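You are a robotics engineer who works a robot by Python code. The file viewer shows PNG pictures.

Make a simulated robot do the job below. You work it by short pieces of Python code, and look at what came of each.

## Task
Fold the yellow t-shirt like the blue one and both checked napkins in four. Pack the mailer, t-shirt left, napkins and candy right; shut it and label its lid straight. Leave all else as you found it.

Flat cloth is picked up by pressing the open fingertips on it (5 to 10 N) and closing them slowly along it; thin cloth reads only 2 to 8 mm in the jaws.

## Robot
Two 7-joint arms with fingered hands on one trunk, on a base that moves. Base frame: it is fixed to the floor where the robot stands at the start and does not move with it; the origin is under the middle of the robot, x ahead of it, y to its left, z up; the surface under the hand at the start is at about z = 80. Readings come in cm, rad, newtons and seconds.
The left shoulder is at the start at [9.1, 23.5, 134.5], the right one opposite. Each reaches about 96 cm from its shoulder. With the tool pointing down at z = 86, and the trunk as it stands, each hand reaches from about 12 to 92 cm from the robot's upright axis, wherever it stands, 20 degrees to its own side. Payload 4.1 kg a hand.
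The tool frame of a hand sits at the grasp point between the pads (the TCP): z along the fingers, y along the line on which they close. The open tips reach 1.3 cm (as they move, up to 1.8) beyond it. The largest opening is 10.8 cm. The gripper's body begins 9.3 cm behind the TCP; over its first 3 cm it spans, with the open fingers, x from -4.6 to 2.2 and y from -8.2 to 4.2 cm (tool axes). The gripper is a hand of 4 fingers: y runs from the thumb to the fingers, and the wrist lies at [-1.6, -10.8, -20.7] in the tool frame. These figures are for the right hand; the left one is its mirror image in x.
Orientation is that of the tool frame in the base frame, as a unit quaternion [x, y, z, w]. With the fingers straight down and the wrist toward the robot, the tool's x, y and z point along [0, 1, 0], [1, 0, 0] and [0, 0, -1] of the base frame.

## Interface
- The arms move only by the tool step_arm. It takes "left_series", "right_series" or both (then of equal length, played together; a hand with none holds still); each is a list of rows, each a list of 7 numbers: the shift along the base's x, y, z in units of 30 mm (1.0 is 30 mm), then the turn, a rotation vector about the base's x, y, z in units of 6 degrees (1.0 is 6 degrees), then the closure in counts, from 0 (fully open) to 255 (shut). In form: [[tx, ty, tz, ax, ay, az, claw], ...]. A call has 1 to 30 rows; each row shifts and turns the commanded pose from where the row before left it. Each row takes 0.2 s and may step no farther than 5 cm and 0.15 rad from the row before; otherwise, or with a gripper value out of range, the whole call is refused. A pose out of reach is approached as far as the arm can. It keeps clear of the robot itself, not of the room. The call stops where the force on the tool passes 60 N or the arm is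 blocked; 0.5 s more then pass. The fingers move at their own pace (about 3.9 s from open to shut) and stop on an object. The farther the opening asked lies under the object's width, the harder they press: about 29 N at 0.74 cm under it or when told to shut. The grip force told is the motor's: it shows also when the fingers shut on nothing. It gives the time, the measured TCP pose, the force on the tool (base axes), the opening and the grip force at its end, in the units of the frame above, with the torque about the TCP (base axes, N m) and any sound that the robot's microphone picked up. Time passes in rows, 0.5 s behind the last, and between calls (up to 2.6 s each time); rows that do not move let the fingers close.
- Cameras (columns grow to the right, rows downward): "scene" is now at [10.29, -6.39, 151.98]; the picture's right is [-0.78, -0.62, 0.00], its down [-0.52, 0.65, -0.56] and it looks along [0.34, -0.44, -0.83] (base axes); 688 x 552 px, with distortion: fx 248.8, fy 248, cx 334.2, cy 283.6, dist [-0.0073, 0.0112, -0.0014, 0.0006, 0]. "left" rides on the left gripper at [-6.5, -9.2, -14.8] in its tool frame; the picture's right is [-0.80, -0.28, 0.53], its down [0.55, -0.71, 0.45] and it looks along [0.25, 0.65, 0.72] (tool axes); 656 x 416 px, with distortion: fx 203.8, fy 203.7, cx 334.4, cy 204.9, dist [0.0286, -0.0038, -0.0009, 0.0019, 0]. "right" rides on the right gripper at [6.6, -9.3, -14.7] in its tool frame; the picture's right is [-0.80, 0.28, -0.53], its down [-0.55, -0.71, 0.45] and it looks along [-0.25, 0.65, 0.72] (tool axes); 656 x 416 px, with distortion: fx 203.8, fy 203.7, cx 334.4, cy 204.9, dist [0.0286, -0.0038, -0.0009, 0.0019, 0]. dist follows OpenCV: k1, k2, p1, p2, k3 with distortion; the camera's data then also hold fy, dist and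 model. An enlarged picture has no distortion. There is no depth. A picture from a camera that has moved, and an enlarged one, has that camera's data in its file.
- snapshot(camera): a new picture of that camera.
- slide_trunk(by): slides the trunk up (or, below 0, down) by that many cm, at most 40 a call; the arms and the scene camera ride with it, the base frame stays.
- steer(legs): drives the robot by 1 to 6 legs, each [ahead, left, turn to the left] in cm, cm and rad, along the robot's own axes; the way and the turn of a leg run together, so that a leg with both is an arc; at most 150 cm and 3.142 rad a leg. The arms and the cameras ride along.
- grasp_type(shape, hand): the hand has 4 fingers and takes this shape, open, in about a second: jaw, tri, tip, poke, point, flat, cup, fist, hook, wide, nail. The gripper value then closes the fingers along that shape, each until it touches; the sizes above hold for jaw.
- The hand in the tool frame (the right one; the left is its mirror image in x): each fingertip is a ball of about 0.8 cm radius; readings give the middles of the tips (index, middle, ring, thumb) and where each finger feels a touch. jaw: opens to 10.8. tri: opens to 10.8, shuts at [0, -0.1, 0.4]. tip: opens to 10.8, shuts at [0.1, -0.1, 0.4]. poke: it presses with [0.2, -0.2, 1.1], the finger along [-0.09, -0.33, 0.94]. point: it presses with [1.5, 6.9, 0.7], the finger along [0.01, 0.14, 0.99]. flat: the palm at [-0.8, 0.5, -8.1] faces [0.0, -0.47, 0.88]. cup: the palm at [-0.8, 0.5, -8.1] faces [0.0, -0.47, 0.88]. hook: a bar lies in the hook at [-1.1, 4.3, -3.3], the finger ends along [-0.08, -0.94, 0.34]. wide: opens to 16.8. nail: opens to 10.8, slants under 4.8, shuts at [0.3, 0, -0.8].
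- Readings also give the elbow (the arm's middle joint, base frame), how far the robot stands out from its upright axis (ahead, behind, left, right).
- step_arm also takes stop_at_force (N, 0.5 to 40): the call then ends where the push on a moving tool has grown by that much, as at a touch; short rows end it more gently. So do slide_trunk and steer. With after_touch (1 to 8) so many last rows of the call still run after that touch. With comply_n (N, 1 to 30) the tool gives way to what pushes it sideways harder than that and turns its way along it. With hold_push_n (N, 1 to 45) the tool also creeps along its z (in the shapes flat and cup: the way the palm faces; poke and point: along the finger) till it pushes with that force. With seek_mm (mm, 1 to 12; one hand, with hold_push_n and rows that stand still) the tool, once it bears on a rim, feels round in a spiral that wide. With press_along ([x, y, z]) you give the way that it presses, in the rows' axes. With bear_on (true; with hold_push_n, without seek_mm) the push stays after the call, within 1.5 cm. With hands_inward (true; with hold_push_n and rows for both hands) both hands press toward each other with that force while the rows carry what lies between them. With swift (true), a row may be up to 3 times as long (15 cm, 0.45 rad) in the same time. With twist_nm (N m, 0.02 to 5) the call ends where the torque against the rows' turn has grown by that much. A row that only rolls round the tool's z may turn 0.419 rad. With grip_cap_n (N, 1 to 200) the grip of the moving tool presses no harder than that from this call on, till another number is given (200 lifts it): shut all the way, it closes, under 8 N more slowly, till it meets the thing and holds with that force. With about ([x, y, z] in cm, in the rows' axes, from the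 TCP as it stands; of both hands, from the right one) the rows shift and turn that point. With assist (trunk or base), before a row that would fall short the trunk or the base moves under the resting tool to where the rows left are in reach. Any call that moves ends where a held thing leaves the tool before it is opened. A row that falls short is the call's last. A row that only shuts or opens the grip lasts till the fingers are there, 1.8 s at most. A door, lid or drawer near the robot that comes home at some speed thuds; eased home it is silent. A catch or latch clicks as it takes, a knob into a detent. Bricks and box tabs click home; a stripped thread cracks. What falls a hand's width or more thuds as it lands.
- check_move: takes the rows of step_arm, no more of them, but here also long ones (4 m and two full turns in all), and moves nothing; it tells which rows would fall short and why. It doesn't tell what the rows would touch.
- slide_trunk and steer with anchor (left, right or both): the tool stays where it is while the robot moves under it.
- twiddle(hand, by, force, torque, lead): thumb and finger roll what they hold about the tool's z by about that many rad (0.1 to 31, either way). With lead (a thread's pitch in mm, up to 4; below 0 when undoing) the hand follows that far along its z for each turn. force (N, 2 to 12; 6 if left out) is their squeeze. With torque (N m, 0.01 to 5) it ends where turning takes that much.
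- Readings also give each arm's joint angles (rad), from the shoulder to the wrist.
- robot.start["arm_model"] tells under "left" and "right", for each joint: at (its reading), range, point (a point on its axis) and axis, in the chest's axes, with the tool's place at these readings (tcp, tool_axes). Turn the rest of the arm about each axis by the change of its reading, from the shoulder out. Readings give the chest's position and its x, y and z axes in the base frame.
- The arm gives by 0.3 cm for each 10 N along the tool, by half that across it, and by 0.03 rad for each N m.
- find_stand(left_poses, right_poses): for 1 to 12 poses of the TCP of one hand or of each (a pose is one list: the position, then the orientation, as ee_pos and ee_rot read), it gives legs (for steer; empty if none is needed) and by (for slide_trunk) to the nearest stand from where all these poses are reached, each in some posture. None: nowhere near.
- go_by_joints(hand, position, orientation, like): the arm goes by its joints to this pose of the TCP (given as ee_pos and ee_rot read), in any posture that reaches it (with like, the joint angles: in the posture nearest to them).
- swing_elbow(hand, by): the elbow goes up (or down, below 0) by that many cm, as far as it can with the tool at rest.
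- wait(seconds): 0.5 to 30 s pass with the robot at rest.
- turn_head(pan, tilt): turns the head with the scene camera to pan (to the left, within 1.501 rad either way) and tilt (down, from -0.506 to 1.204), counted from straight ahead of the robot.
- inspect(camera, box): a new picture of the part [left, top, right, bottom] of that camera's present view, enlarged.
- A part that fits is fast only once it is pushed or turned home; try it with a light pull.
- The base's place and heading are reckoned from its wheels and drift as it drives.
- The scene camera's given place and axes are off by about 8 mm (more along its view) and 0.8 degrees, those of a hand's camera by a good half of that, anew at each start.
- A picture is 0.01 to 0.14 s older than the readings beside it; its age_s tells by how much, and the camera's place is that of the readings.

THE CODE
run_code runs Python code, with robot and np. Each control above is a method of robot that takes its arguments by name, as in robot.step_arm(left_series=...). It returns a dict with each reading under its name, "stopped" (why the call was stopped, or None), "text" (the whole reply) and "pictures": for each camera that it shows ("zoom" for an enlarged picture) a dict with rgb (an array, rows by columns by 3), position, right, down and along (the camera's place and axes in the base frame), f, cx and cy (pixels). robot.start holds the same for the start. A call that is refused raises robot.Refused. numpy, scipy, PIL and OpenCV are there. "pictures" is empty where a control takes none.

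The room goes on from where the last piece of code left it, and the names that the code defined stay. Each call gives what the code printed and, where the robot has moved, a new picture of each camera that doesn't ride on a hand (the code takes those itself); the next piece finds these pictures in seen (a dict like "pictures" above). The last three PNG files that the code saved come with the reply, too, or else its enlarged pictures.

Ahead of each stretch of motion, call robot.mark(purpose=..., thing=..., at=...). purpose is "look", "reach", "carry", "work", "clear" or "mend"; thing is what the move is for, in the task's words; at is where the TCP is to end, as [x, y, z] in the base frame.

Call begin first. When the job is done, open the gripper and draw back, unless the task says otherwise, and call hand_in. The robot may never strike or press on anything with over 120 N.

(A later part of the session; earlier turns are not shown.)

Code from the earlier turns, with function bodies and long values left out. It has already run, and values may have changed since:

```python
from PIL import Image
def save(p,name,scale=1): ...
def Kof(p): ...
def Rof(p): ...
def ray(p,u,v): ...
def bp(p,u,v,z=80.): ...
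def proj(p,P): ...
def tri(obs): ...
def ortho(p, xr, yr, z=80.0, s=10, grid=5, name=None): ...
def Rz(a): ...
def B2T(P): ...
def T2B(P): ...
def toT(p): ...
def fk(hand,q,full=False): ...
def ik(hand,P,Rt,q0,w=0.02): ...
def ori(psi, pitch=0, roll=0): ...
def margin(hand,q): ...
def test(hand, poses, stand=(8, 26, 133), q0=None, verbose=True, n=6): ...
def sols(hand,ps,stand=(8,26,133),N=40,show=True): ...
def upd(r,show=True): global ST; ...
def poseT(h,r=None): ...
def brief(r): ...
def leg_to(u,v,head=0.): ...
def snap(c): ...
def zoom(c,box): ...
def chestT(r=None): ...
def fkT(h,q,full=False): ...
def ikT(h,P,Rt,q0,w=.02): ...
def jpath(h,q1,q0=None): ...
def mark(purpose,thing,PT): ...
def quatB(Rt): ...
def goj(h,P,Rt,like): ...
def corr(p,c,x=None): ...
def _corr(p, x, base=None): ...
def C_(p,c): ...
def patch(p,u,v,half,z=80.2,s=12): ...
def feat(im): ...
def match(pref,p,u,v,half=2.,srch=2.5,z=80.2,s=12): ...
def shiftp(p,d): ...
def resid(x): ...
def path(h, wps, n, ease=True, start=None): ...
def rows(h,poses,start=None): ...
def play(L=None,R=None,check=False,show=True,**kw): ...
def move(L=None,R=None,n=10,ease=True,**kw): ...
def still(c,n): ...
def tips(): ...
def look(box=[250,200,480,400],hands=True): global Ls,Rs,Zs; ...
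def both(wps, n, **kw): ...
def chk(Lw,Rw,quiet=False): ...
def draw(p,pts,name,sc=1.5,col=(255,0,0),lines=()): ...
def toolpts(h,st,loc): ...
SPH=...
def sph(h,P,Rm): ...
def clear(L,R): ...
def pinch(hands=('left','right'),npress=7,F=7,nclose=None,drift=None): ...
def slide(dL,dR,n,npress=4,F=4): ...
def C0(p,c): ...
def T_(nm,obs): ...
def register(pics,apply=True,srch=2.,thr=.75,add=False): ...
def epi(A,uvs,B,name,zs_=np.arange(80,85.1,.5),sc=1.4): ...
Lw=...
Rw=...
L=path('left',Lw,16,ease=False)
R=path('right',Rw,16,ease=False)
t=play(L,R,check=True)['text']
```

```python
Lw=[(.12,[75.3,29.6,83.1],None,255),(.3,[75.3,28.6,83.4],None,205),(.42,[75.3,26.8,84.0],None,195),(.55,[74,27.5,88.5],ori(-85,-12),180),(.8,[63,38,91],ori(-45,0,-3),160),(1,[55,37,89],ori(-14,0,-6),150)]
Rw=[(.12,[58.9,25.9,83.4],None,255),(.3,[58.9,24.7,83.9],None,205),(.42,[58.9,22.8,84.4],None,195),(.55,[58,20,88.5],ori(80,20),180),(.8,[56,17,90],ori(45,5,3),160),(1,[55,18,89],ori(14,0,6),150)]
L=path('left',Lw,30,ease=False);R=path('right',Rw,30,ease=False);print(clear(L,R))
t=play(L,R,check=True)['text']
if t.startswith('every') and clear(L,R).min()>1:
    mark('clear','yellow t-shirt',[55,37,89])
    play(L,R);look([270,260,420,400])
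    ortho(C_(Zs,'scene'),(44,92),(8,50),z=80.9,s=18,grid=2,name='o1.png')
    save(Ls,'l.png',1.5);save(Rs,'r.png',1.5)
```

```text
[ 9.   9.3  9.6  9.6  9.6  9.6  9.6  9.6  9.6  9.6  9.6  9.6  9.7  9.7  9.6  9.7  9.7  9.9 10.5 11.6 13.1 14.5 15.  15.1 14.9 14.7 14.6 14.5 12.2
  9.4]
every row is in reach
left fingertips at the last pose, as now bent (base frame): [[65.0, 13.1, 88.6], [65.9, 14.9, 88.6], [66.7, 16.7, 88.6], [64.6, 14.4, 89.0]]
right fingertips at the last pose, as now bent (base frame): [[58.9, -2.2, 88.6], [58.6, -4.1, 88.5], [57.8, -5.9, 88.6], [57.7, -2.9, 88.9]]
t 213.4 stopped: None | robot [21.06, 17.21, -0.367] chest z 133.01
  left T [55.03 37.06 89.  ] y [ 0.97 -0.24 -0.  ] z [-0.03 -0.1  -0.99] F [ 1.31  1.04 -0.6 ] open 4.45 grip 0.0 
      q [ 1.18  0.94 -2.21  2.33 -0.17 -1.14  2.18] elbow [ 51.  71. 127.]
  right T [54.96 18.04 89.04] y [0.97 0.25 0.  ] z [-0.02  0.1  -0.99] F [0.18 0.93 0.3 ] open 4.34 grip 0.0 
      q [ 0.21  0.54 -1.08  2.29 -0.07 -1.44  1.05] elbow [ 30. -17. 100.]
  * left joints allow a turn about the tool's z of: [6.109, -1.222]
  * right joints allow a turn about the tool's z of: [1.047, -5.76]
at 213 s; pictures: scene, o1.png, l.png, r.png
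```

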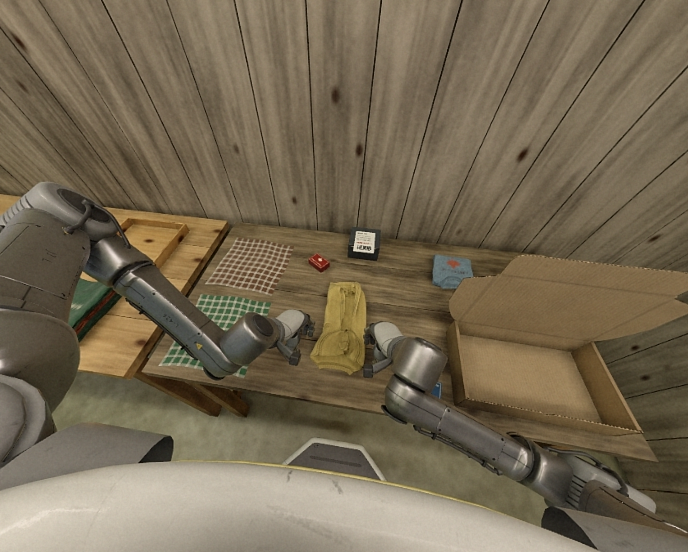

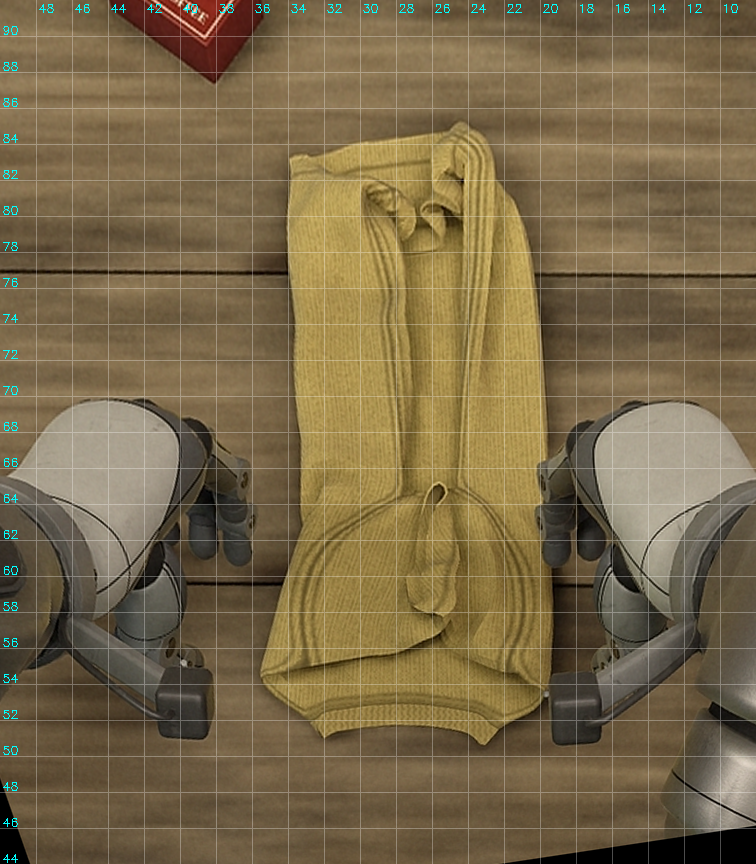

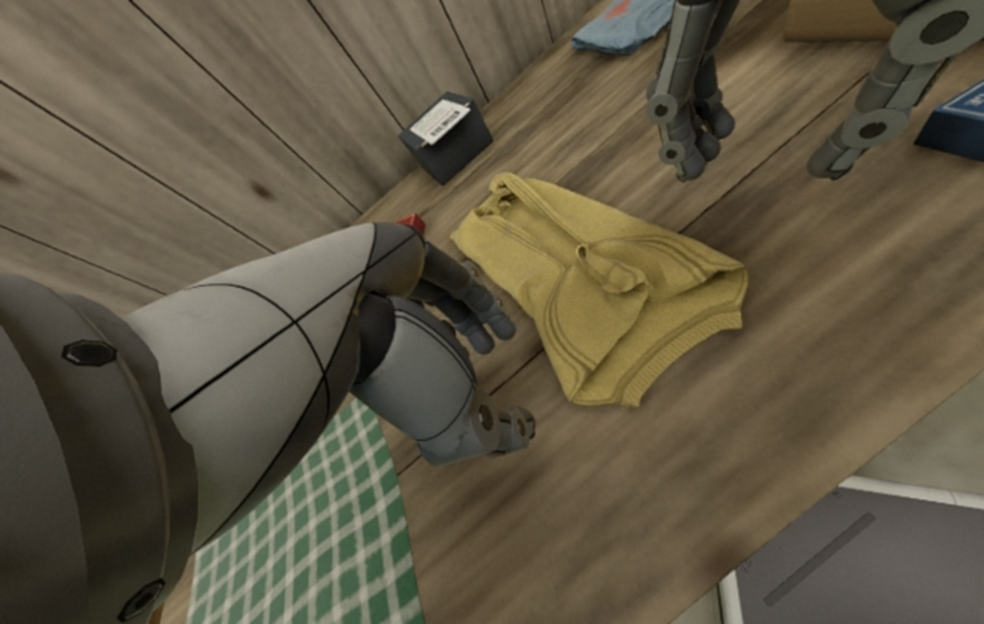

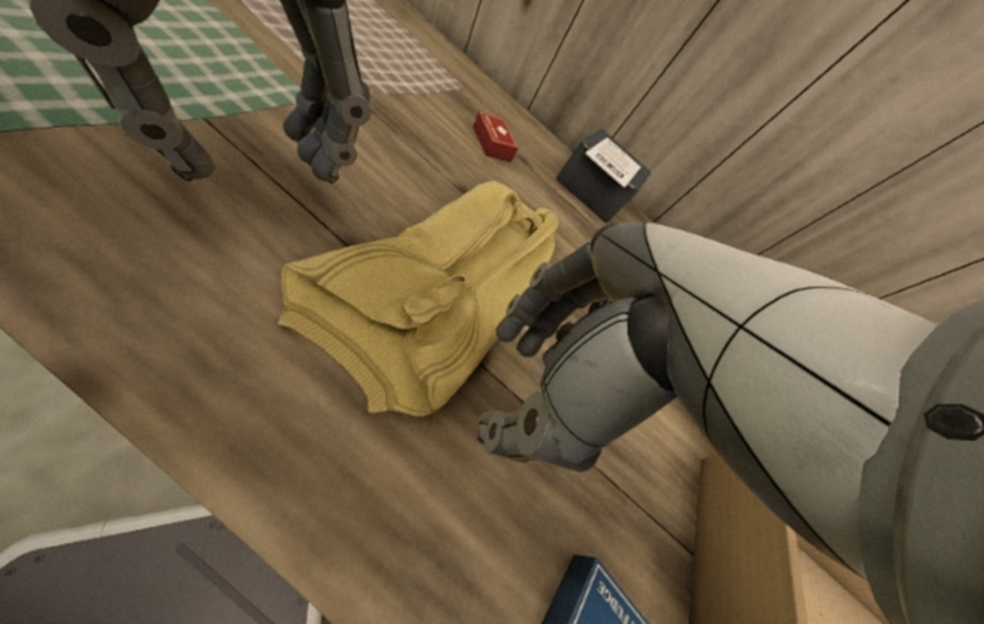

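```python
for ur in (0,-4,-8):
    for pit in (35,45):
        du=13.5-ur;dv=-3.5
        def seq(s):
            v=27.5+s*6+dv
            return [([38+du,v,88],ori(-s*10,10,-s*6)),([37+du,v,79],ori(-s*10,pit,-s*6)),([41.2+du,v,80],ori(-s*10,pit,-s*6)),([45+du,v,87],ori(-s*10,15,-s*8)),([56+du,v,89],ori(-s*10,-15,-s*12)),([68+du,v,84.5],ori(-s*10,-35,-s*14)),([72+du,v,84.5],ori(-s*10,-35,-s*14))]
        print(ur,pit);chk(seq(1),seq(-1))
print(clear([(P,Rm) for P,Rm in seq(1)],[(P,Rm) for P,Rm in seq(-1)]))
```

```text
0 35
    every row is in reach
0 45
    every row is in reach
-4 35
    left hand would fall short: row 7 (row 7: the arm is stretched; short by 3.9 cm and 0.0 rad; the last pose is in reach with the trunk moved by -15.0 cm; with assist the robot looks for a place from which the rows are in reach) | right hand would fall short: row 7 (row 7: the arm is stretched; short by 4.0 cm and 0.0 rad; the last pose is in reach with the trunk moved by -15.0 cm; with assist the robot looks for a place from which the rows are in reach)
-4 45
    left hand would fall short: row 7 (row 7: the arm is stretched; short by 3.9 cm and 0.0 rad; the last pose is in reach with the trunk moved by -15.0 cm; with assist the robot looks for a place from which the rows are in reach) | right hand would fall short: row 7 (row 7: the arm is stretched; short by 4.0 cm and 0.0 rad; the last pose is in reach with the trunk moved by -15.0 cm; with assist the robot looks for a place from which the rows are in reach)
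-8 35
    left hand would fall short: row 6, 7 (row 6: the arm is stretched; short by 2.4 cm and 0.07 rad; no clear posture reaches the last pose from here; it does with the base 10.0 cm ahead and 0.0 to the left and the trunk moved by -15.0; with assist the robot looks for a place from which the rows are in reach) | right hand would fall short: row 6, 7 (row 6: the arm is stretched; short by 2.4 cm and 0.07 rad; no clear posture reaches the last pose from here; it does with the base 10.0 cm ahead and 0.0 to the left and the trunk moved by -15.0; with assist the robot looks for a place from which the rows are in reach)
-8 45
    left hand would fall short: row 6, 7 (row 6: the arm is stretched; short by 2.4 cm and 0.07 rad; no clear posture reaches the last pose from here; it does with the base 10.0 cm ahead and 0.0 to the left and the trunk moved by -15.0; with assist the robot looks for a place from which the rows are in reach) | right hand would fall short: row 6, 7 (row 6: the arm is stretched; short by 2.4 cm and 0.07 rad; no clear posture reaches the last pose from here; it does with the base 10.0 cm ahead and 0.0 to the left and the trunk moved by -15.0; with assist the robot looks for a place from which the rows are in reach)
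[1.8 3.9 3.9 3.4 2.7 1.5 1.5]
at 213 s; pictures: scene
```

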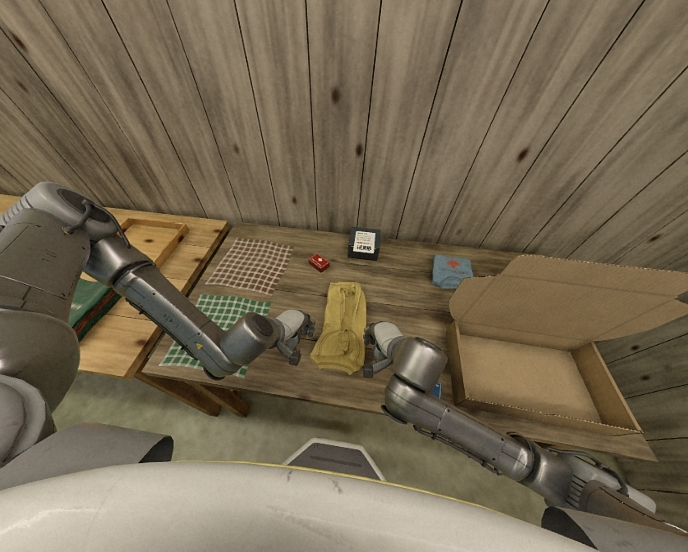

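```python
look([200,150,520,420])
```

```text
at 213 s; pictures: l.png, r.png, s.png
```

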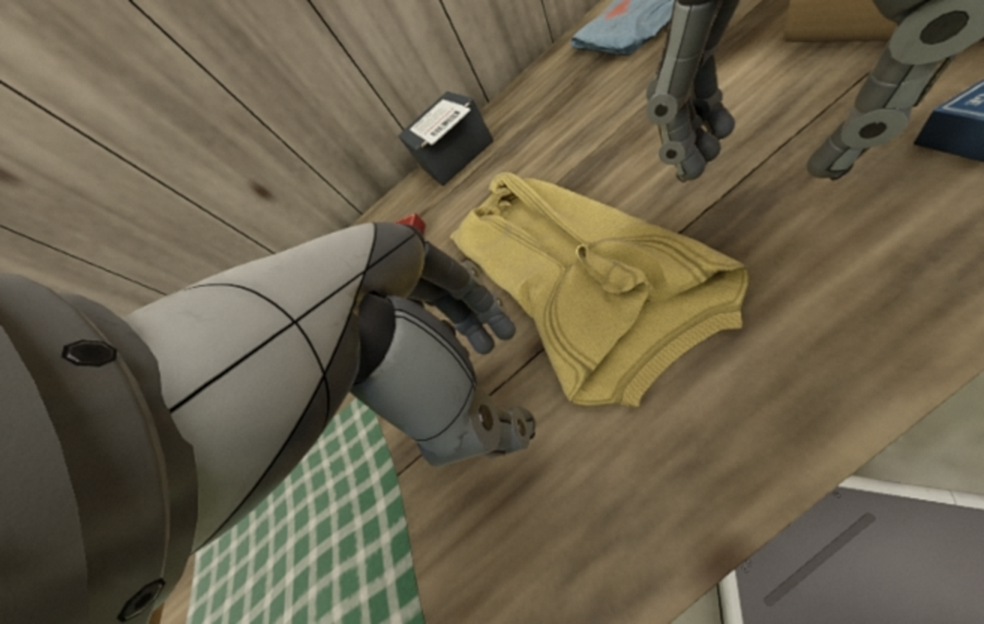

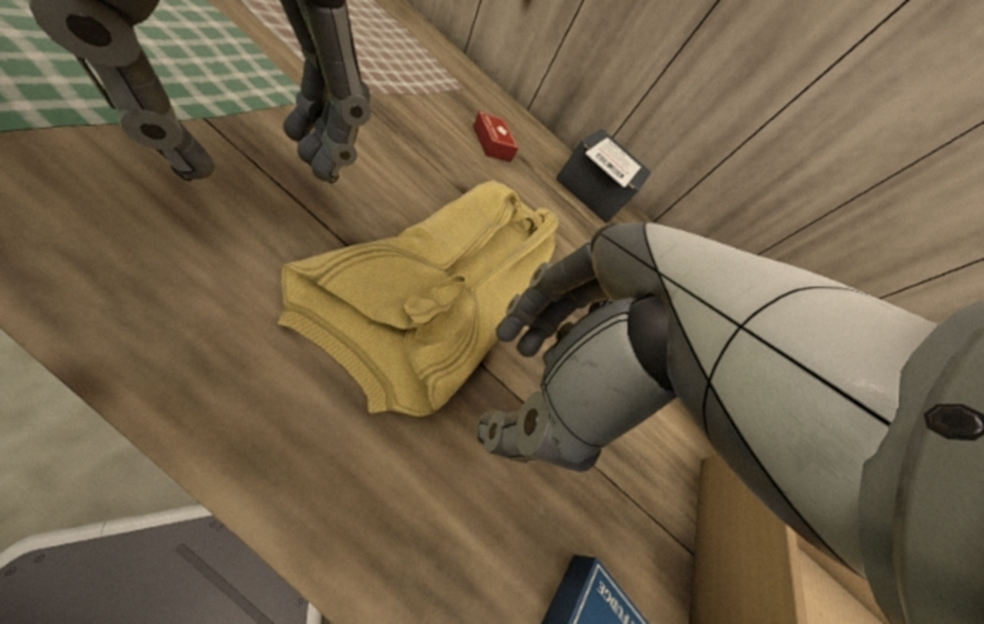

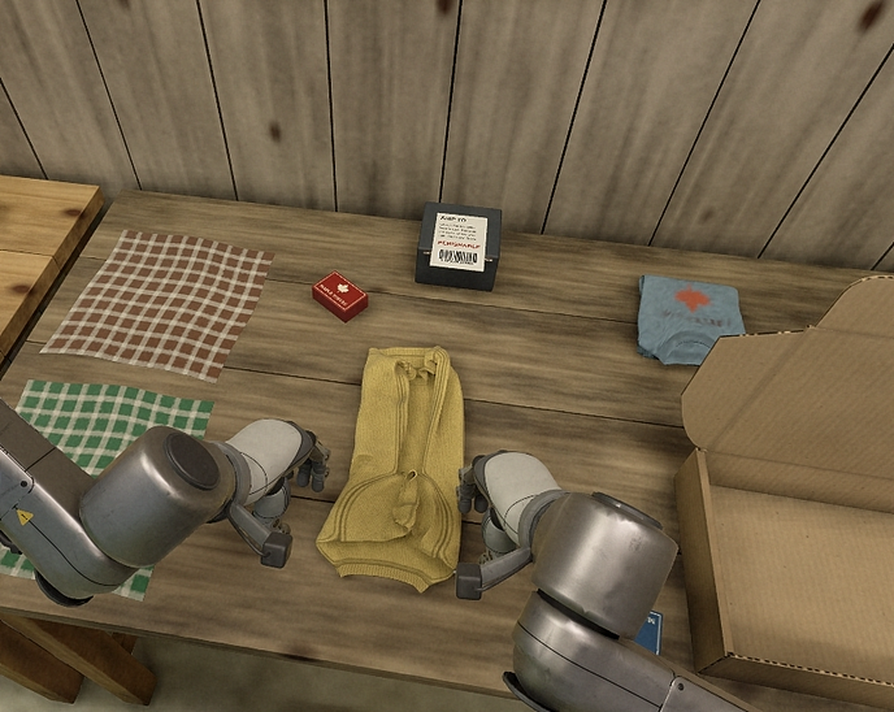

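```python
Zs2=zoom('scene',[300,260,420,400])
ortho(C_(Zs2,'scene'),(40,90),(10,45),z=80.8,s=20,grid=5,name='o.png')
for dv,ya,ro in [(5,14,8),(5,12,10),(5.3,12,8)]:
    L=[(np.array([58,27.3+dv,82.]),ori(-ya,0,-ro),215)];R=[(np.array([58,27.3-dv,82.]),ori(ya,0,ro),215)]
    print(dv,ya,ro,clear(L,R))
chk([([58,32.3,82],ori(-12,0,-10)),([44.7,32.3,82],ori(-12,0,-10))],[([58,22.3,82],ori(12,0,10)),([44.7,22.3,82],ori(12,0,10))])
tips()
print(SPH)
```

```text
5 14 8 [1.6]
5 12 10 [1.9]
5.3 12 8 [1.4]
    every row is in reach
left 4.45 [[-0.97, 2.99, 0.42], [0.85, 2.99, 0.4], [2.78, 2.93, 0.02], [0.19, -2.99, 0.31]]
right 4.34 [[0.84, 3.06, 0.34], [-0.88, 2.97, 0.45], [-2.8, 3.01, 0.11], [-0.4, -2.96, 0.31]]
[[  7.1  -10.2  -15.8    2.  ]
 [ -1.6  -10.8  -20.7    5.3 ]
 [ -1.3   -7.   -15.5    3.6 ]
 [ -1.    -2.5  -10.5    3.7 ]
 [  1.1    3.    -6.     1.3 ]
 [  1.     2.5   -2.5    1.1 ]
 [  0.9    1.     0.4    0.85]
 [ -3.3    3.    -6.     1.4 ]
 [ -2.8    1.     0.     0.85]
 [  0.    -3.8   -5.5    2.  ]
 [  0.    -1.     0.3    0.85]]
at 213 s; pictures: scene, o.png
```

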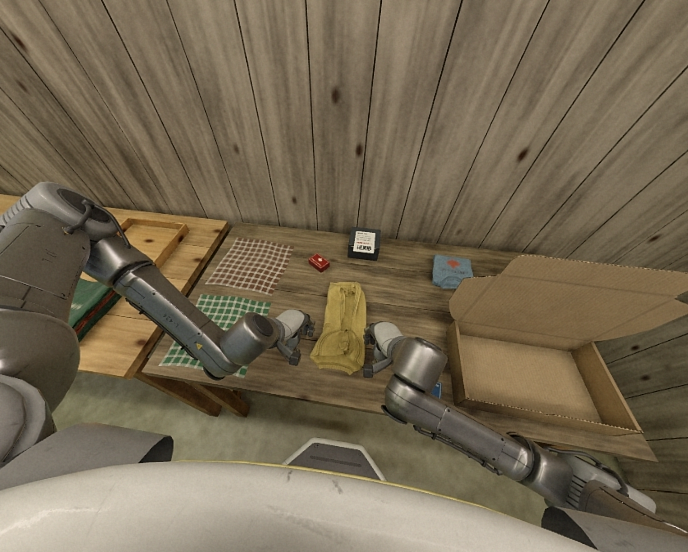

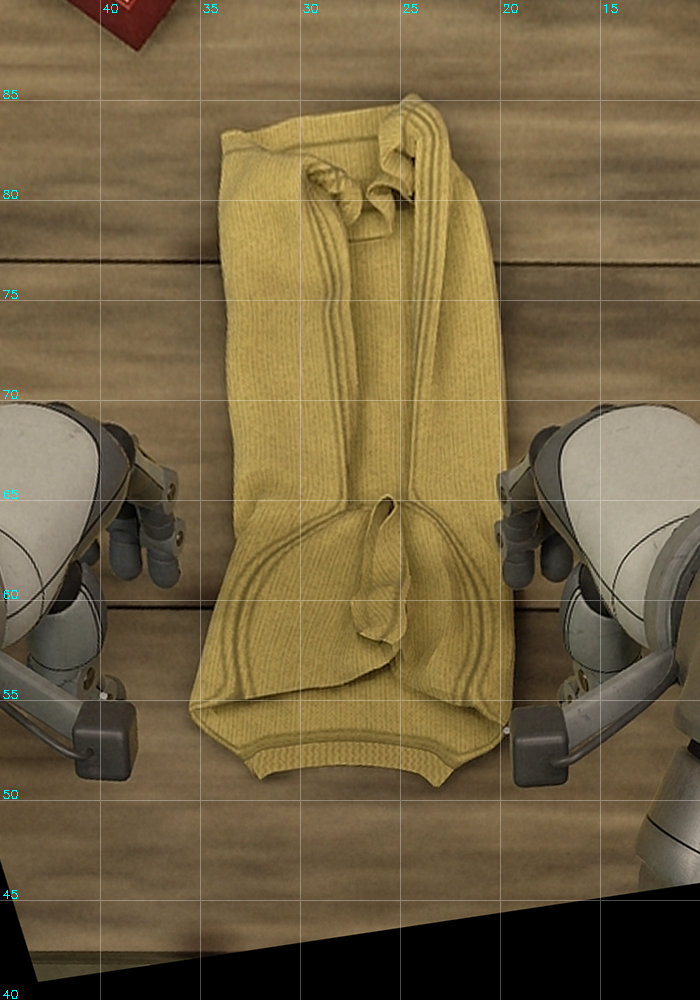

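```python
RL=ori(-13,0,-10);RR=ori(13,0,10)
wl=[(.6,[58.2,33.2,85.5],None,None),(1,[59,32.0,82.6],RL,215)];wr=[(.6,[58.2,21.5,85.5],None,None),(1,[59,22.5,82.6],RR,215)]
wl=[(.6,[58.2,33.0,85.8],ori(-13,0,-9),190),(1,[59,32.0,82.6],RL,215)];wr=[(.6,[58.2,21.6,85.8],ori(13,0,9),190),(1,[59,22.5,82.6],RR,215)]
L=path('left',wl,7);R=path('right',wr,7);print(clear(L,R))
mark('reach','yellow t-shirt',[59,27.3,82.6])
play(L,R)
mark('work','yellow t-shirt',[44.7,27.3,81.8])
slide((-14.3,0),(-14.3,0),14,npress=5,F=4)
look([280,280,460,460])
```

```text
[8.  6.2 4.4 3.2 2.4 1.9 1.8]
t 215.3 stopped: None | robot [21.06, 17.21, -0.367] chest z 132.99
  left T [59.05 32.01 82.61] y [ 0.97 -0.22  0.  ] z [-0.03 -0.17 -0.99] F [-0.59 -1.52  2.  ] open 1.95 grip 18.9 
      q [ 1.1   0.77 -2.13  2.05 -0.16 -1.01  2.26] elbow [ 53.  67. 122.]
  right T [59.   22.47 82.59] y [ 0.97  0.23 -0.  ] z [-0.04  0.17 -0.99] F [-0.39  0.17  0.4 ] open 1.82 grip 14.0 
      q [ 0.23  0.43 -1.08  2.   -0.07 -1.23  1.1 ] elbow [ 31. -13.  98.]
  * left joints allow a turn about the tool's z of: [5.934, -1.571]
  * right joints allow a turn about the tool's z of: [0.698, -1.396]
t 216.2 stopped: stopped in row 2 (left hand): the held thing left the tool; the commanded pose is now the measured one | robot [21.06, 17.21, -0.367] chest z 132.99
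  left T [59.03 32.03 82.63] y [ 0.97 -0.22  0.  ] z [-0.03 -0.17 -0.99] F [-0.61 -1.74  1.8 ] open 1.61 grip 0.1 
      q [ 1.1   0.77 -2.13  2.06 -0.16 -1.01  2.26] elbow [ 53.  67. 122.]
  right T [58.97 22.47 82.56] y [ 0.97  0.22 -0.  ] z [-0.04  0.17 -0.99] F [-0.22  0.02  0.5 ] open 1.64 grip 0.1 
      q [ 0.23  0.43 -1.08  2.   -0.07 -1.23  1.1 ] elbow [ 31. -13.  98.]
  * left joints allow a turn about the tool's z of: [5.934, -1.571]
  * right joints allow a turn about the tool's z of: [0.698, -1.396]
  * stopped in row 2 (left hand): the held thing left the tool; the commanded pose is now the measured one
at 216 s; pictures: scene, l.png, r.png, s.png
```

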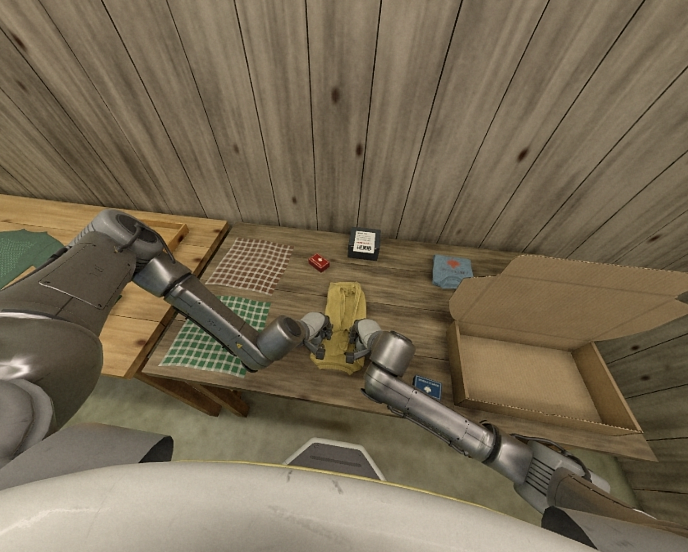

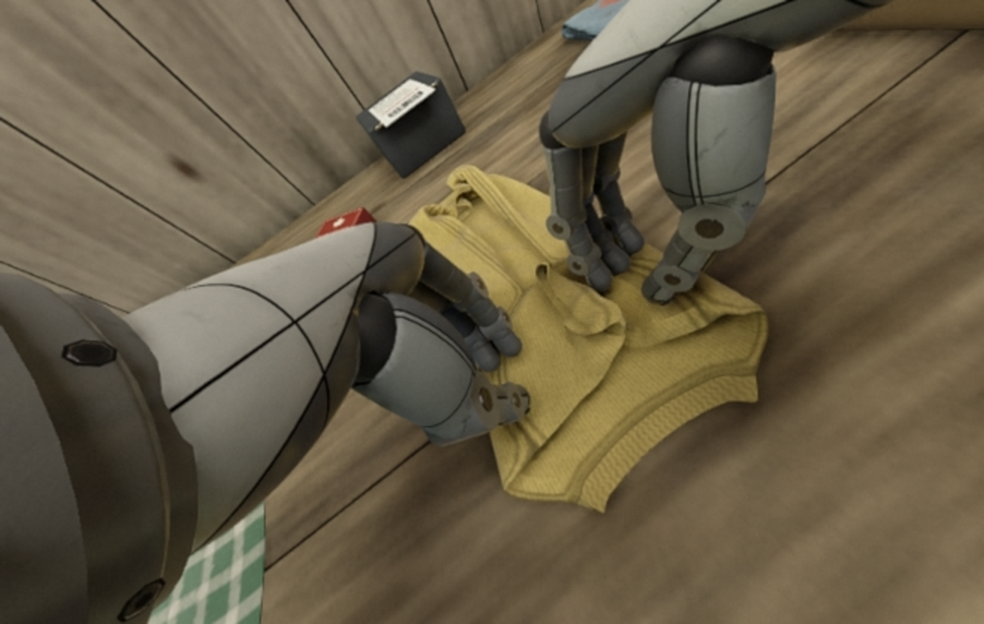

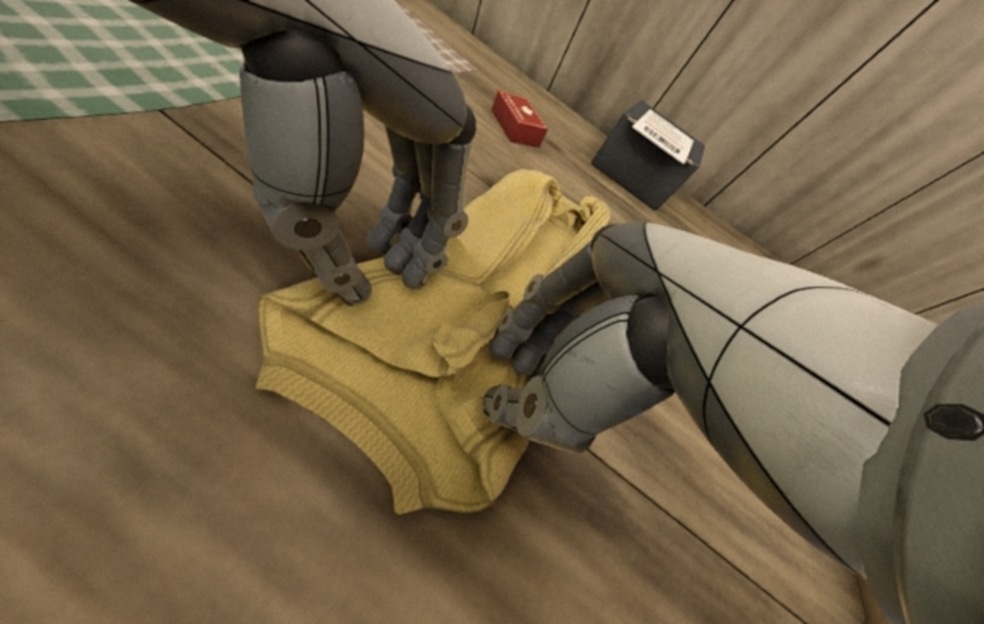

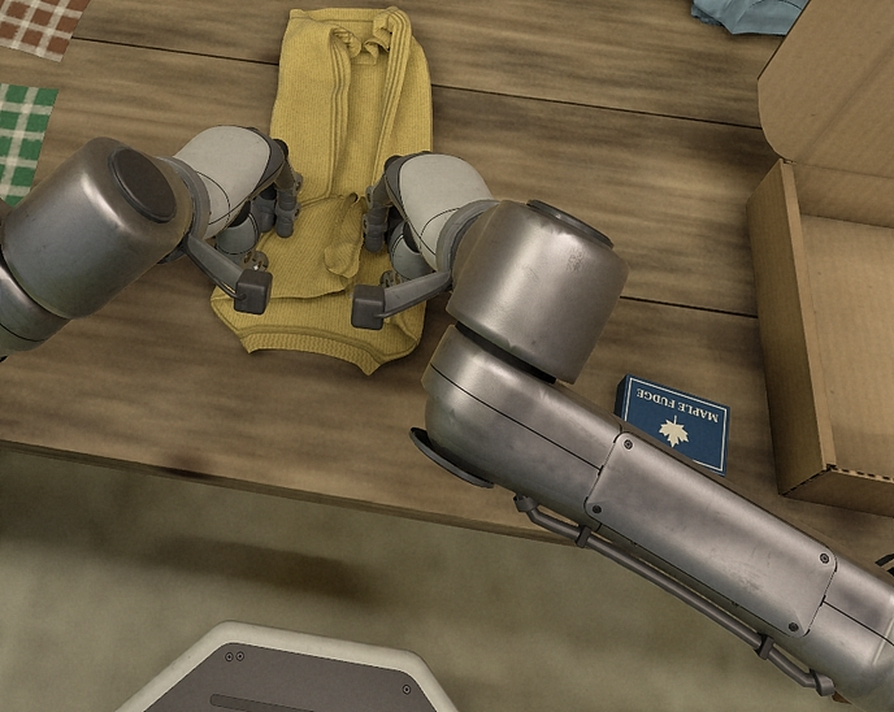

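```python
slide((-14.3,0),(-14.3,0),14,npress=6,F=4)
look([270,290,450,470])
```

```text
t 220.7 stopped: None | robot [21.06, 17.21, -0.367] chest z 133.0
  left T [44.74 32.02 81.73] y [ 0.97 -0.22  0.01] z [-0.03 -0.17 -0.99] F [ 2.94 -1.22  5.5 ] open 1.69 grip 0.0 
      q [ 0.83  0.74 -2.18  2.24 -0.39 -1.35  2.2 ] elbow [ 47.  68. 114.]
  right T [44.77 22.49 81.73] y [0.97 0.23 0.  ] z [-0.04  0.17 -0.99] F [1.62 0.52 3.8 ] open 1.61 grip 0.0 
      q [-0.06  0.45 -1.22  2.16 -0.39 -1.25  1.13] elbow [ 19. -14.  97.]
  * left joints allow a turn about the tool's z of: [1.222, -1.047]
  * right joints allow a turn about the tool's z of: [0.698, -3.84]
at 221 s; pictures: scene, l.png, r.png, s.png
```

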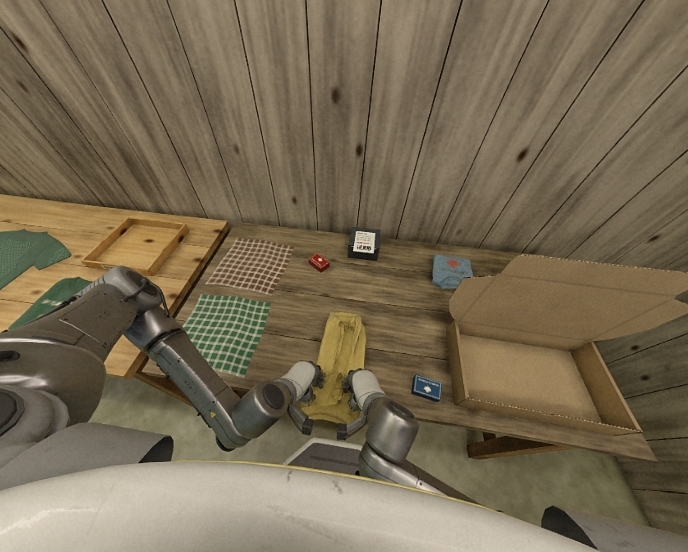

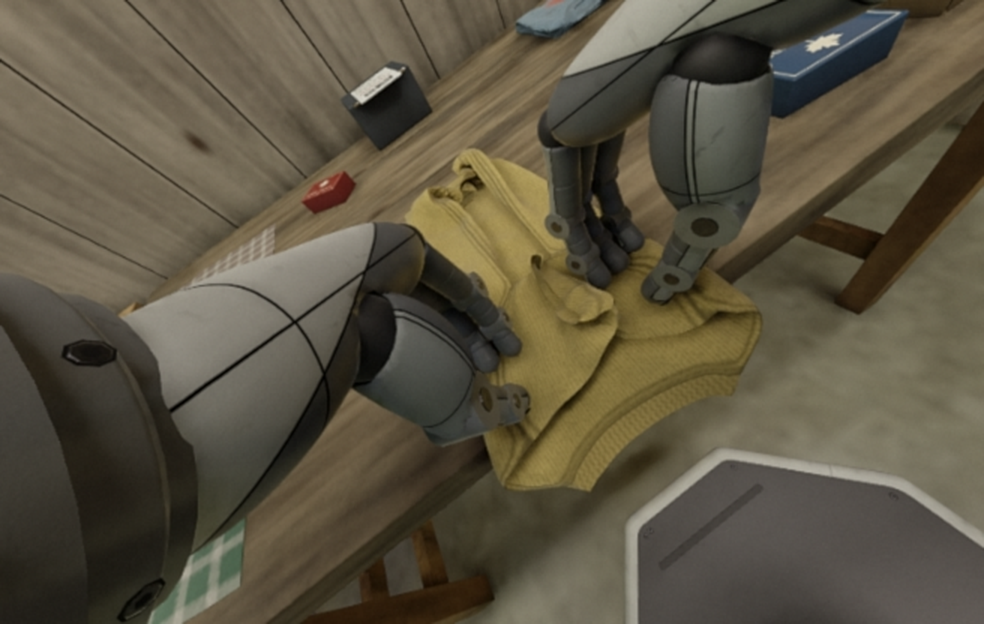

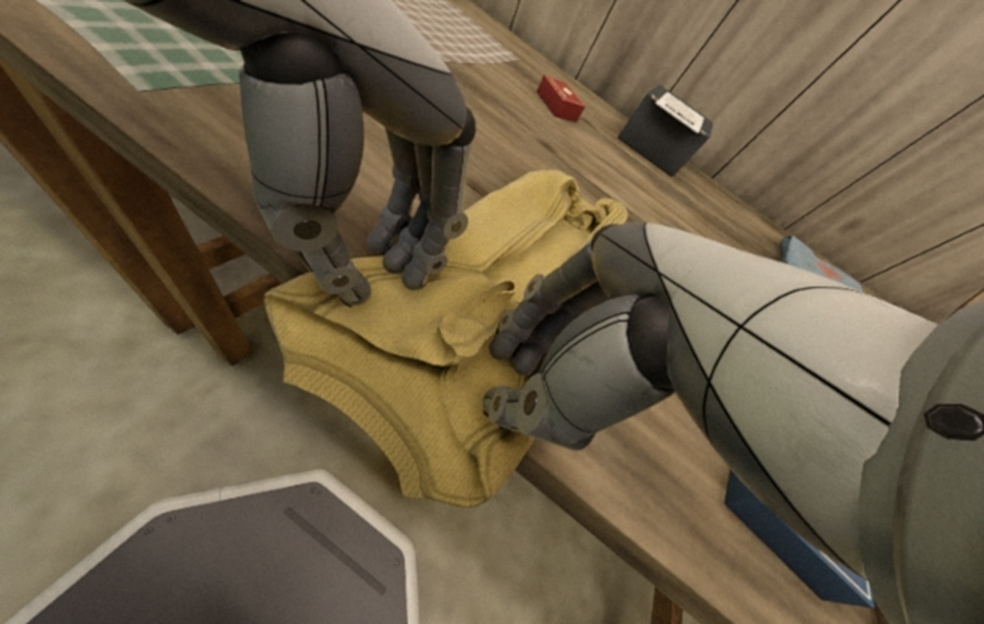

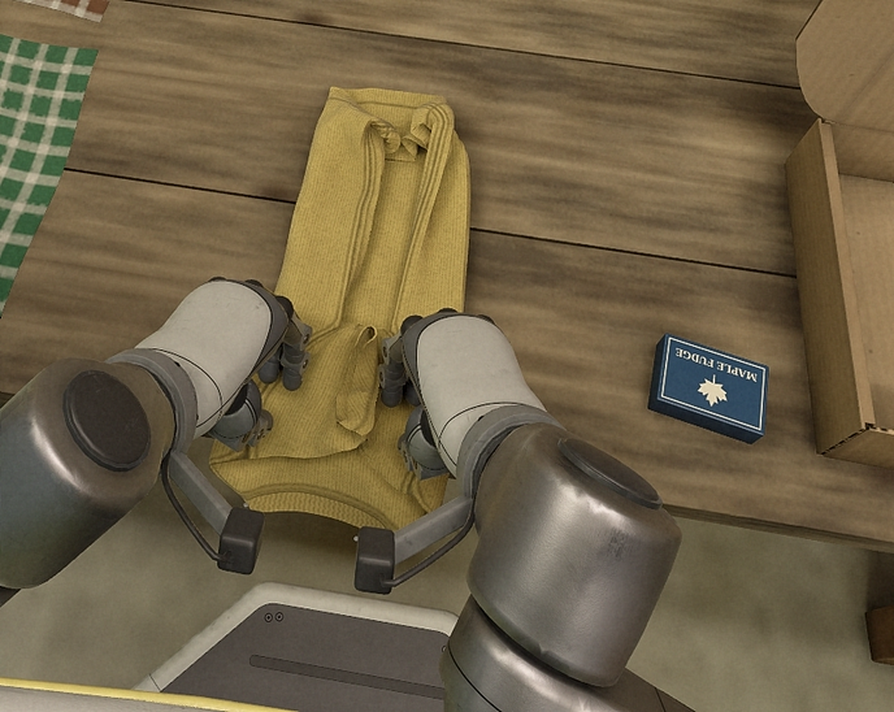

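```python
Lc=C_(Ls,'left');Rc=C_(Rs,'right');Sc=C_(Zs,'scene')
pts={'Lcollar':((588,491),(285,381)),'Rcollar':((733,394),(405,496)),'Lsh':((501,485),(265,293)),'Rsh':((762,313),(483,502)),'Lsleeve':((530,461),(300,308)),'Rsleeve':((722,310),(470,462))}
for k,(a,b) in pts.items():
    try: print(k,tri([(Lc,np.array(a)/1.5),(Rc,np.array(b)/1.5)]))
    except Exception as e: print(k,e)
```

```text
Lcollar not enough values to unpack (expected 3, got 2)
Rcollar not enough values to unpack (expected 3, got 2)
Lsh not enough values to unpack (expected 3, got 2)
Rsh not enough values to unpack (expected 3, got 2)
Lsleeve not enough values to unpack (expected 3, got 2)
Rsleeve not enough values to unpack (expected 3, got 2)
at 221 s; pictures: none, as the robot has not moved
```

```python
def tri2(A,a,B,b,sa=1.5,sb=1.5):
    return tri([(A,(a[0]+.5)/sa-.5,(a[1]+.5)/sa-.5),(B,(b[0]+.5)/sb-.5,(b[1]+.5)/sb-.5)])
for k,(a,b) in pts.items(): print(k,tri2(Lc,a,Rc,b))
for p in [(331,87),(445,97),(470,160),(211,455)]: print(p,bp(Sc,p[0]/1.3,p[1]/1.3,80.4))
for p in [(545,545),(893,545),(700,520),(20,395)]: print(p,bp(Sc,p[0]/1.3,p[1]/1.3,80.15))
print(Lc['position'],Rc['position'])
print('edge L',bp(Lc,722/1.5,272/1.5,80.15),bp(Lc,480/1.5,440/1.5,80.15),'edge R',bp(Rc,305/1.5,272/1.5,80.15),bp(Rc,535/1.5,452/1.5,80.15))
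```

```text
Lcollar (array([38.09, 32.24, 77.86]), array([0.01, 0.01]))
Rcollar (array([37.37, 23.37, 78.67]), array([0.01, 0.01]))
Lsh (array([40.05, 35.36, 81.03]), array([0., 0.]))
Rsh (array([38.71, 20.53, 81.56]), array([0.03, 0.03]))
Lsleeve (array([40.18, 33.42, 81.4 ]), array([0.21, 0.21]))
Rsleeve (array([39.36, 22.2 , 82.94]), array([0.11, 0.11]))
(331, 87) [70.83 31.83 80.4 ]
(445, 97) [71.33 22.01 80.4 ]
(470, 160) [65.65 19.48 80.4 ]
(211, 455) [40.79 35.36 80.4 ]
(545, 545) [38.8  12.78 80.15]
(893, 545) [42.14 -9.65 80.15]
(700, 520) [41.75  2.7  80.15]
(20, 395) [42.64 49.54 80.15]
[34.86 30.26 97.27] [34.95 24.72 97.16]
edge L [42.   18.64 80.15] [43.   35.6  80.15] edge R [42.65 35.88 80.15] [42.73 18.78 80.15]
at 221 s; pictures: none, as the robot has not moved
```

```python
def seq(bu,bv,pit,dz=0):
    o=np.array([13.5-bu,23.7-bv,dz])
    Lw=[];Rw=[]
    for (u,z,p,ro,dv) in [(44.7+bu-13.5,88,0,10,5.5),(36,81,pit,6,6.5),(41,80.3,pit,6,6),(45,87,15,8,6),(56,89,-15,12,6),(68,84.5,-35,14,6)]:
        Lw.append((np.array([u,27.5+dv,z])+o,ori(-10,p,-ro)));Rw.append((np.array([u,27.5-dv,z])+o,ori(10,p,ro)))
    return Lw,Rw
for bu,bv,pit in [(0,23.7,45),(0,27,45),(0,27,55),(-2,27,55),(2,27,45),(-3,27,60)]:
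    print(bu,bv,pit);chk(*seq(bu,bv,pit))
Lw,Rw=seq(0,27,45);print(clear([(a,b,0) for a,b in Lw],[(a,b,0) for a,b in Rw]))
```

```text
0 23.7 45
    every row is in reach
0 27 45
    every row is in reach
0 27 55
    every row is in reach
-2 27 55
    every row is in reach
2 27 45
    every row is in reach
-3 27 60
    every row is in reach
[2.2 4.9 3.9 3.4 2.7 1.5]
at 221 s; pictures: scene
```

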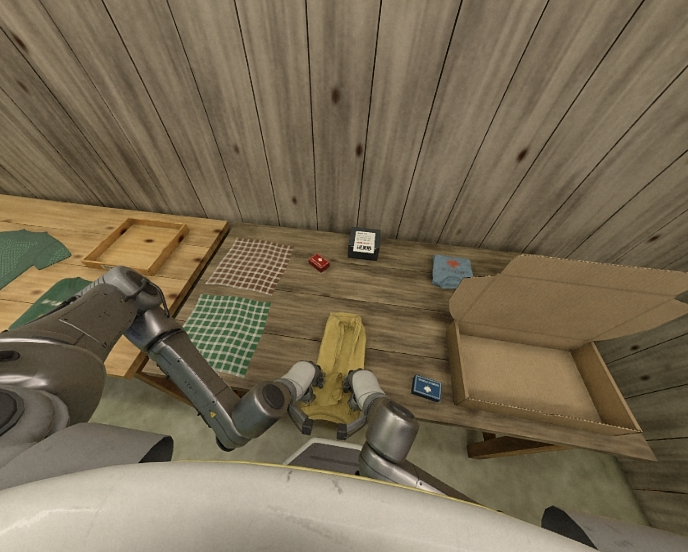

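```python
mark('reach','yellow t-shirt',[33,27.5,87])
wl=[(.35,[44.8,32.0,84.3],None,215),(1,[47,31.8,87],ori(-10,20,-7),110)];wr=[(.35,[44.8,22.3,84.3],None,215),(1,[47,18.8,87],ori(10,20,7),110)]
L=path('left',wl,7);R=path('right',wr,7);print(clear(L,R))
play(L,R)
upd(robot.steer(legs=[leg_to(-1,26)]))
look([260,200,440,380])
print(register([Zs,zoom('scene',[140,180,330,350]),zoom('scene',[420,190,688,440])]))
Lc=C_(Ls,'left');Rc=C_(Rs,'right');Sc=C_(Zs,'scene')
```

```text
[1.8 1.9 2.  2.3 3.  3.7 4.2]
t 222.8 stopped: None | robot [21.06, 17.21, -0.367] chest z 132.98
  left T [47.01 31.8  86.9 ] y [ 0.93 -0.16  0.34] z [ 0.31 -0.18 -0.93] F [ 0.01 -0.85 -1.3 ] open 5.02 grip 0.0 
      q [ 0.73  0.71 -2.15  2.24 -0.7  -1.63  2.13] elbow [ 45.  68. 110.]
  right T [46.97 18.78 86.84] y [0.93 0.16 0.33] z [ 0.31  0.18 -0.94] F [-0.21  1.1   1.4 ] open 5.17 grip 0.1 
      q [-0.17  0.55 -1.2   2.19 -0.83 -1.07  1.28] elbow [ 15. -17.  99.]
  * left joints allow a turn about the tool's z of: [2.967, -1.222]
  * right joints allow a turn about the tool's z of: [0.873, -2.793]
t 224.7 stopped: None | robot [8.91, 24.71, -0.363] chest z 132.99
  left T [32.75 34.02 86.94] y [ 0.93 -0.17  0.34] z [ 0.31 -0.18 -0.93] F [-0.01 -1.08 -1.4 ] open 5.82 grip 0.0 
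      q [ 0.73  0.71 -2.15  2.24 -0.7  -1.63  2.13] elbow [ 31.  70. 110.]
  right T [32.68 20.94 86.84] y [0.93 0.16 0.34] z [ 0.31  0.18 -0.93] F [ 0.35 -0.08  2.4 ] open 6.06 grip 0.2 
      q [-0.17  0.55 -1.2   2.19 -0.83 -1.06  1.28] elbow [  1. -15.  99.]
matches 191 inliers 147 shift [-0.06  0.16] turn deg 0.08 centre [79.   32.45]
None
at 225 s; pictures: scene, l.png, r.png, s.png
```

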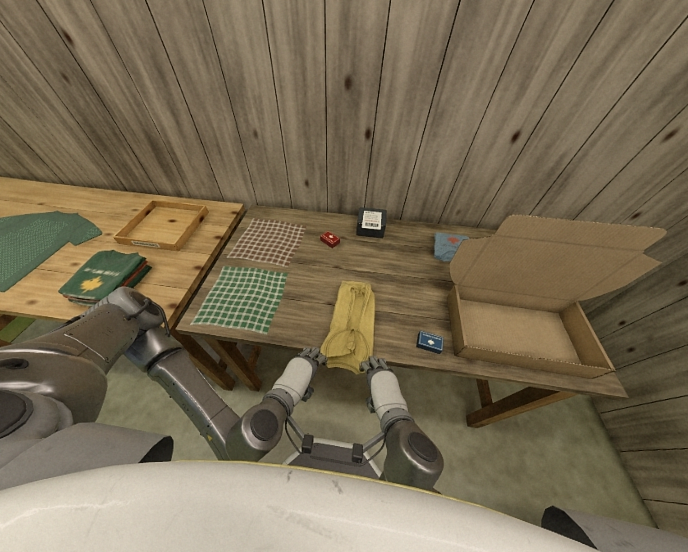

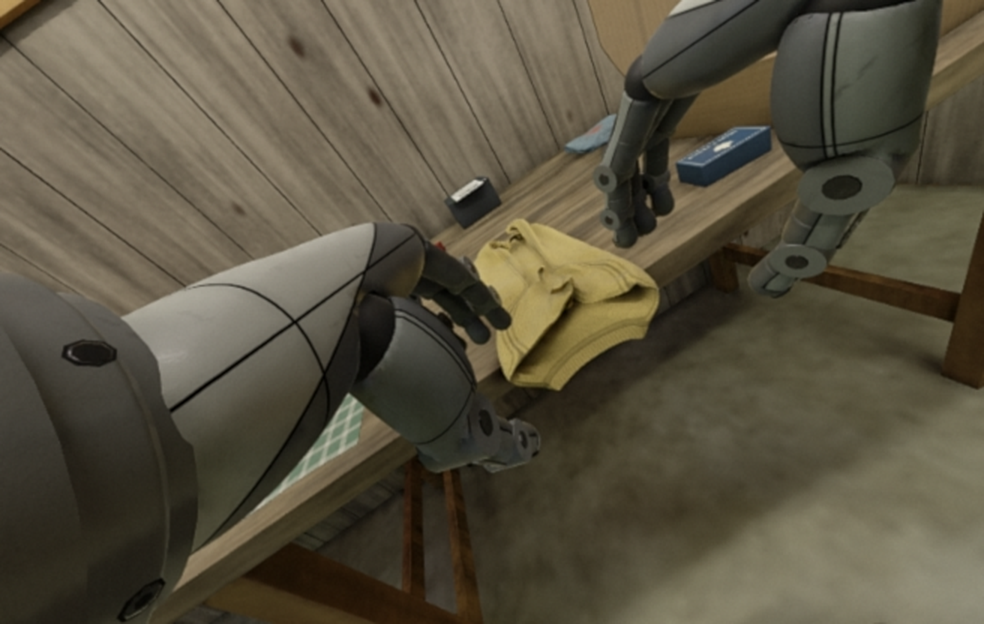

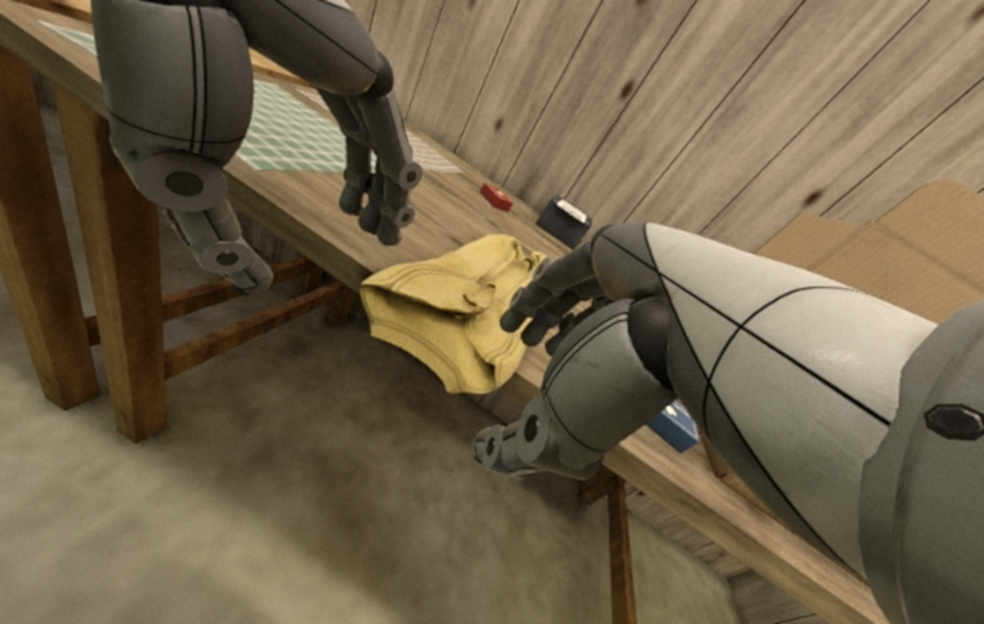

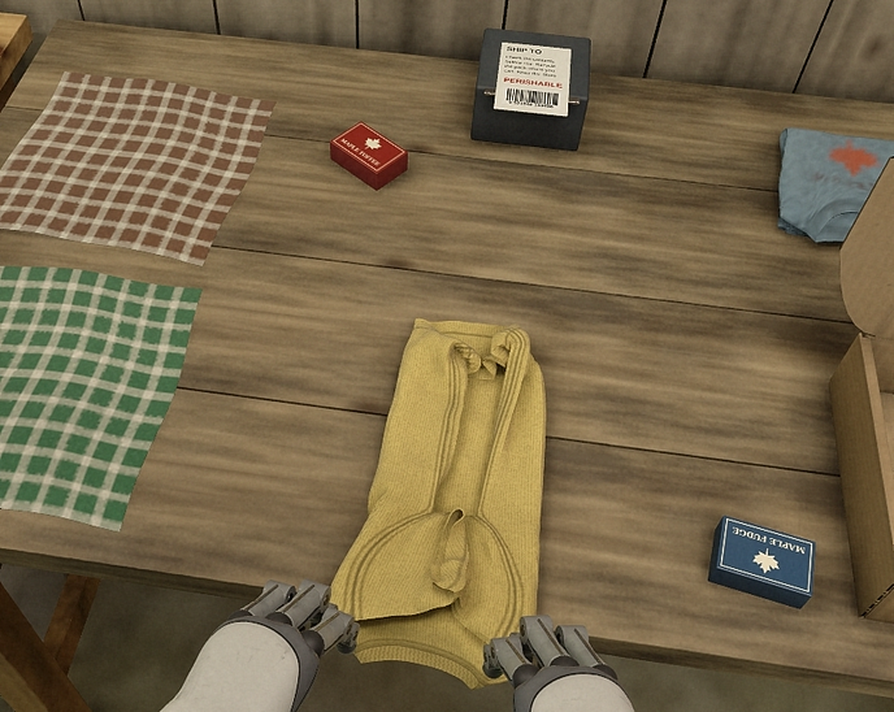

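```python
Lz=zoom('left',[300,140,470,290]);Rz_=zoom('right',[220,140,390,290])
Image.fromarray(Lz['rgb']).save('l.png');Image.fromarray(Rz_['rgb']).save('r.png');print(Lz['rgb'].shape)
pts={'Lcollar':((559,390),(371,336)),'Rcollar':((644,337),(447,393)),'Lsh':((512,384),(361,290)),'Rsh':((659,293),(494,392))}
for k,(a,b) in pts.items(): print(k,tri2(Lc,a,Rc,b))
```

```text
(418, 656, 3)
Lcollar (array([38.58, 32.15, 76.83]), array([0.01, 0.01]))
Rcollar (array([37.36, 23.5 , 77.65]), array([0., 0.]))
Lsh (array([40.28, 35.44, 79.13]), array([0.04, 0.04]))
Rsh (array([38.77, 20.15, 79.52]), array([0.01, 0.01]))
at 225 s; pictures: l.png, r.png
```

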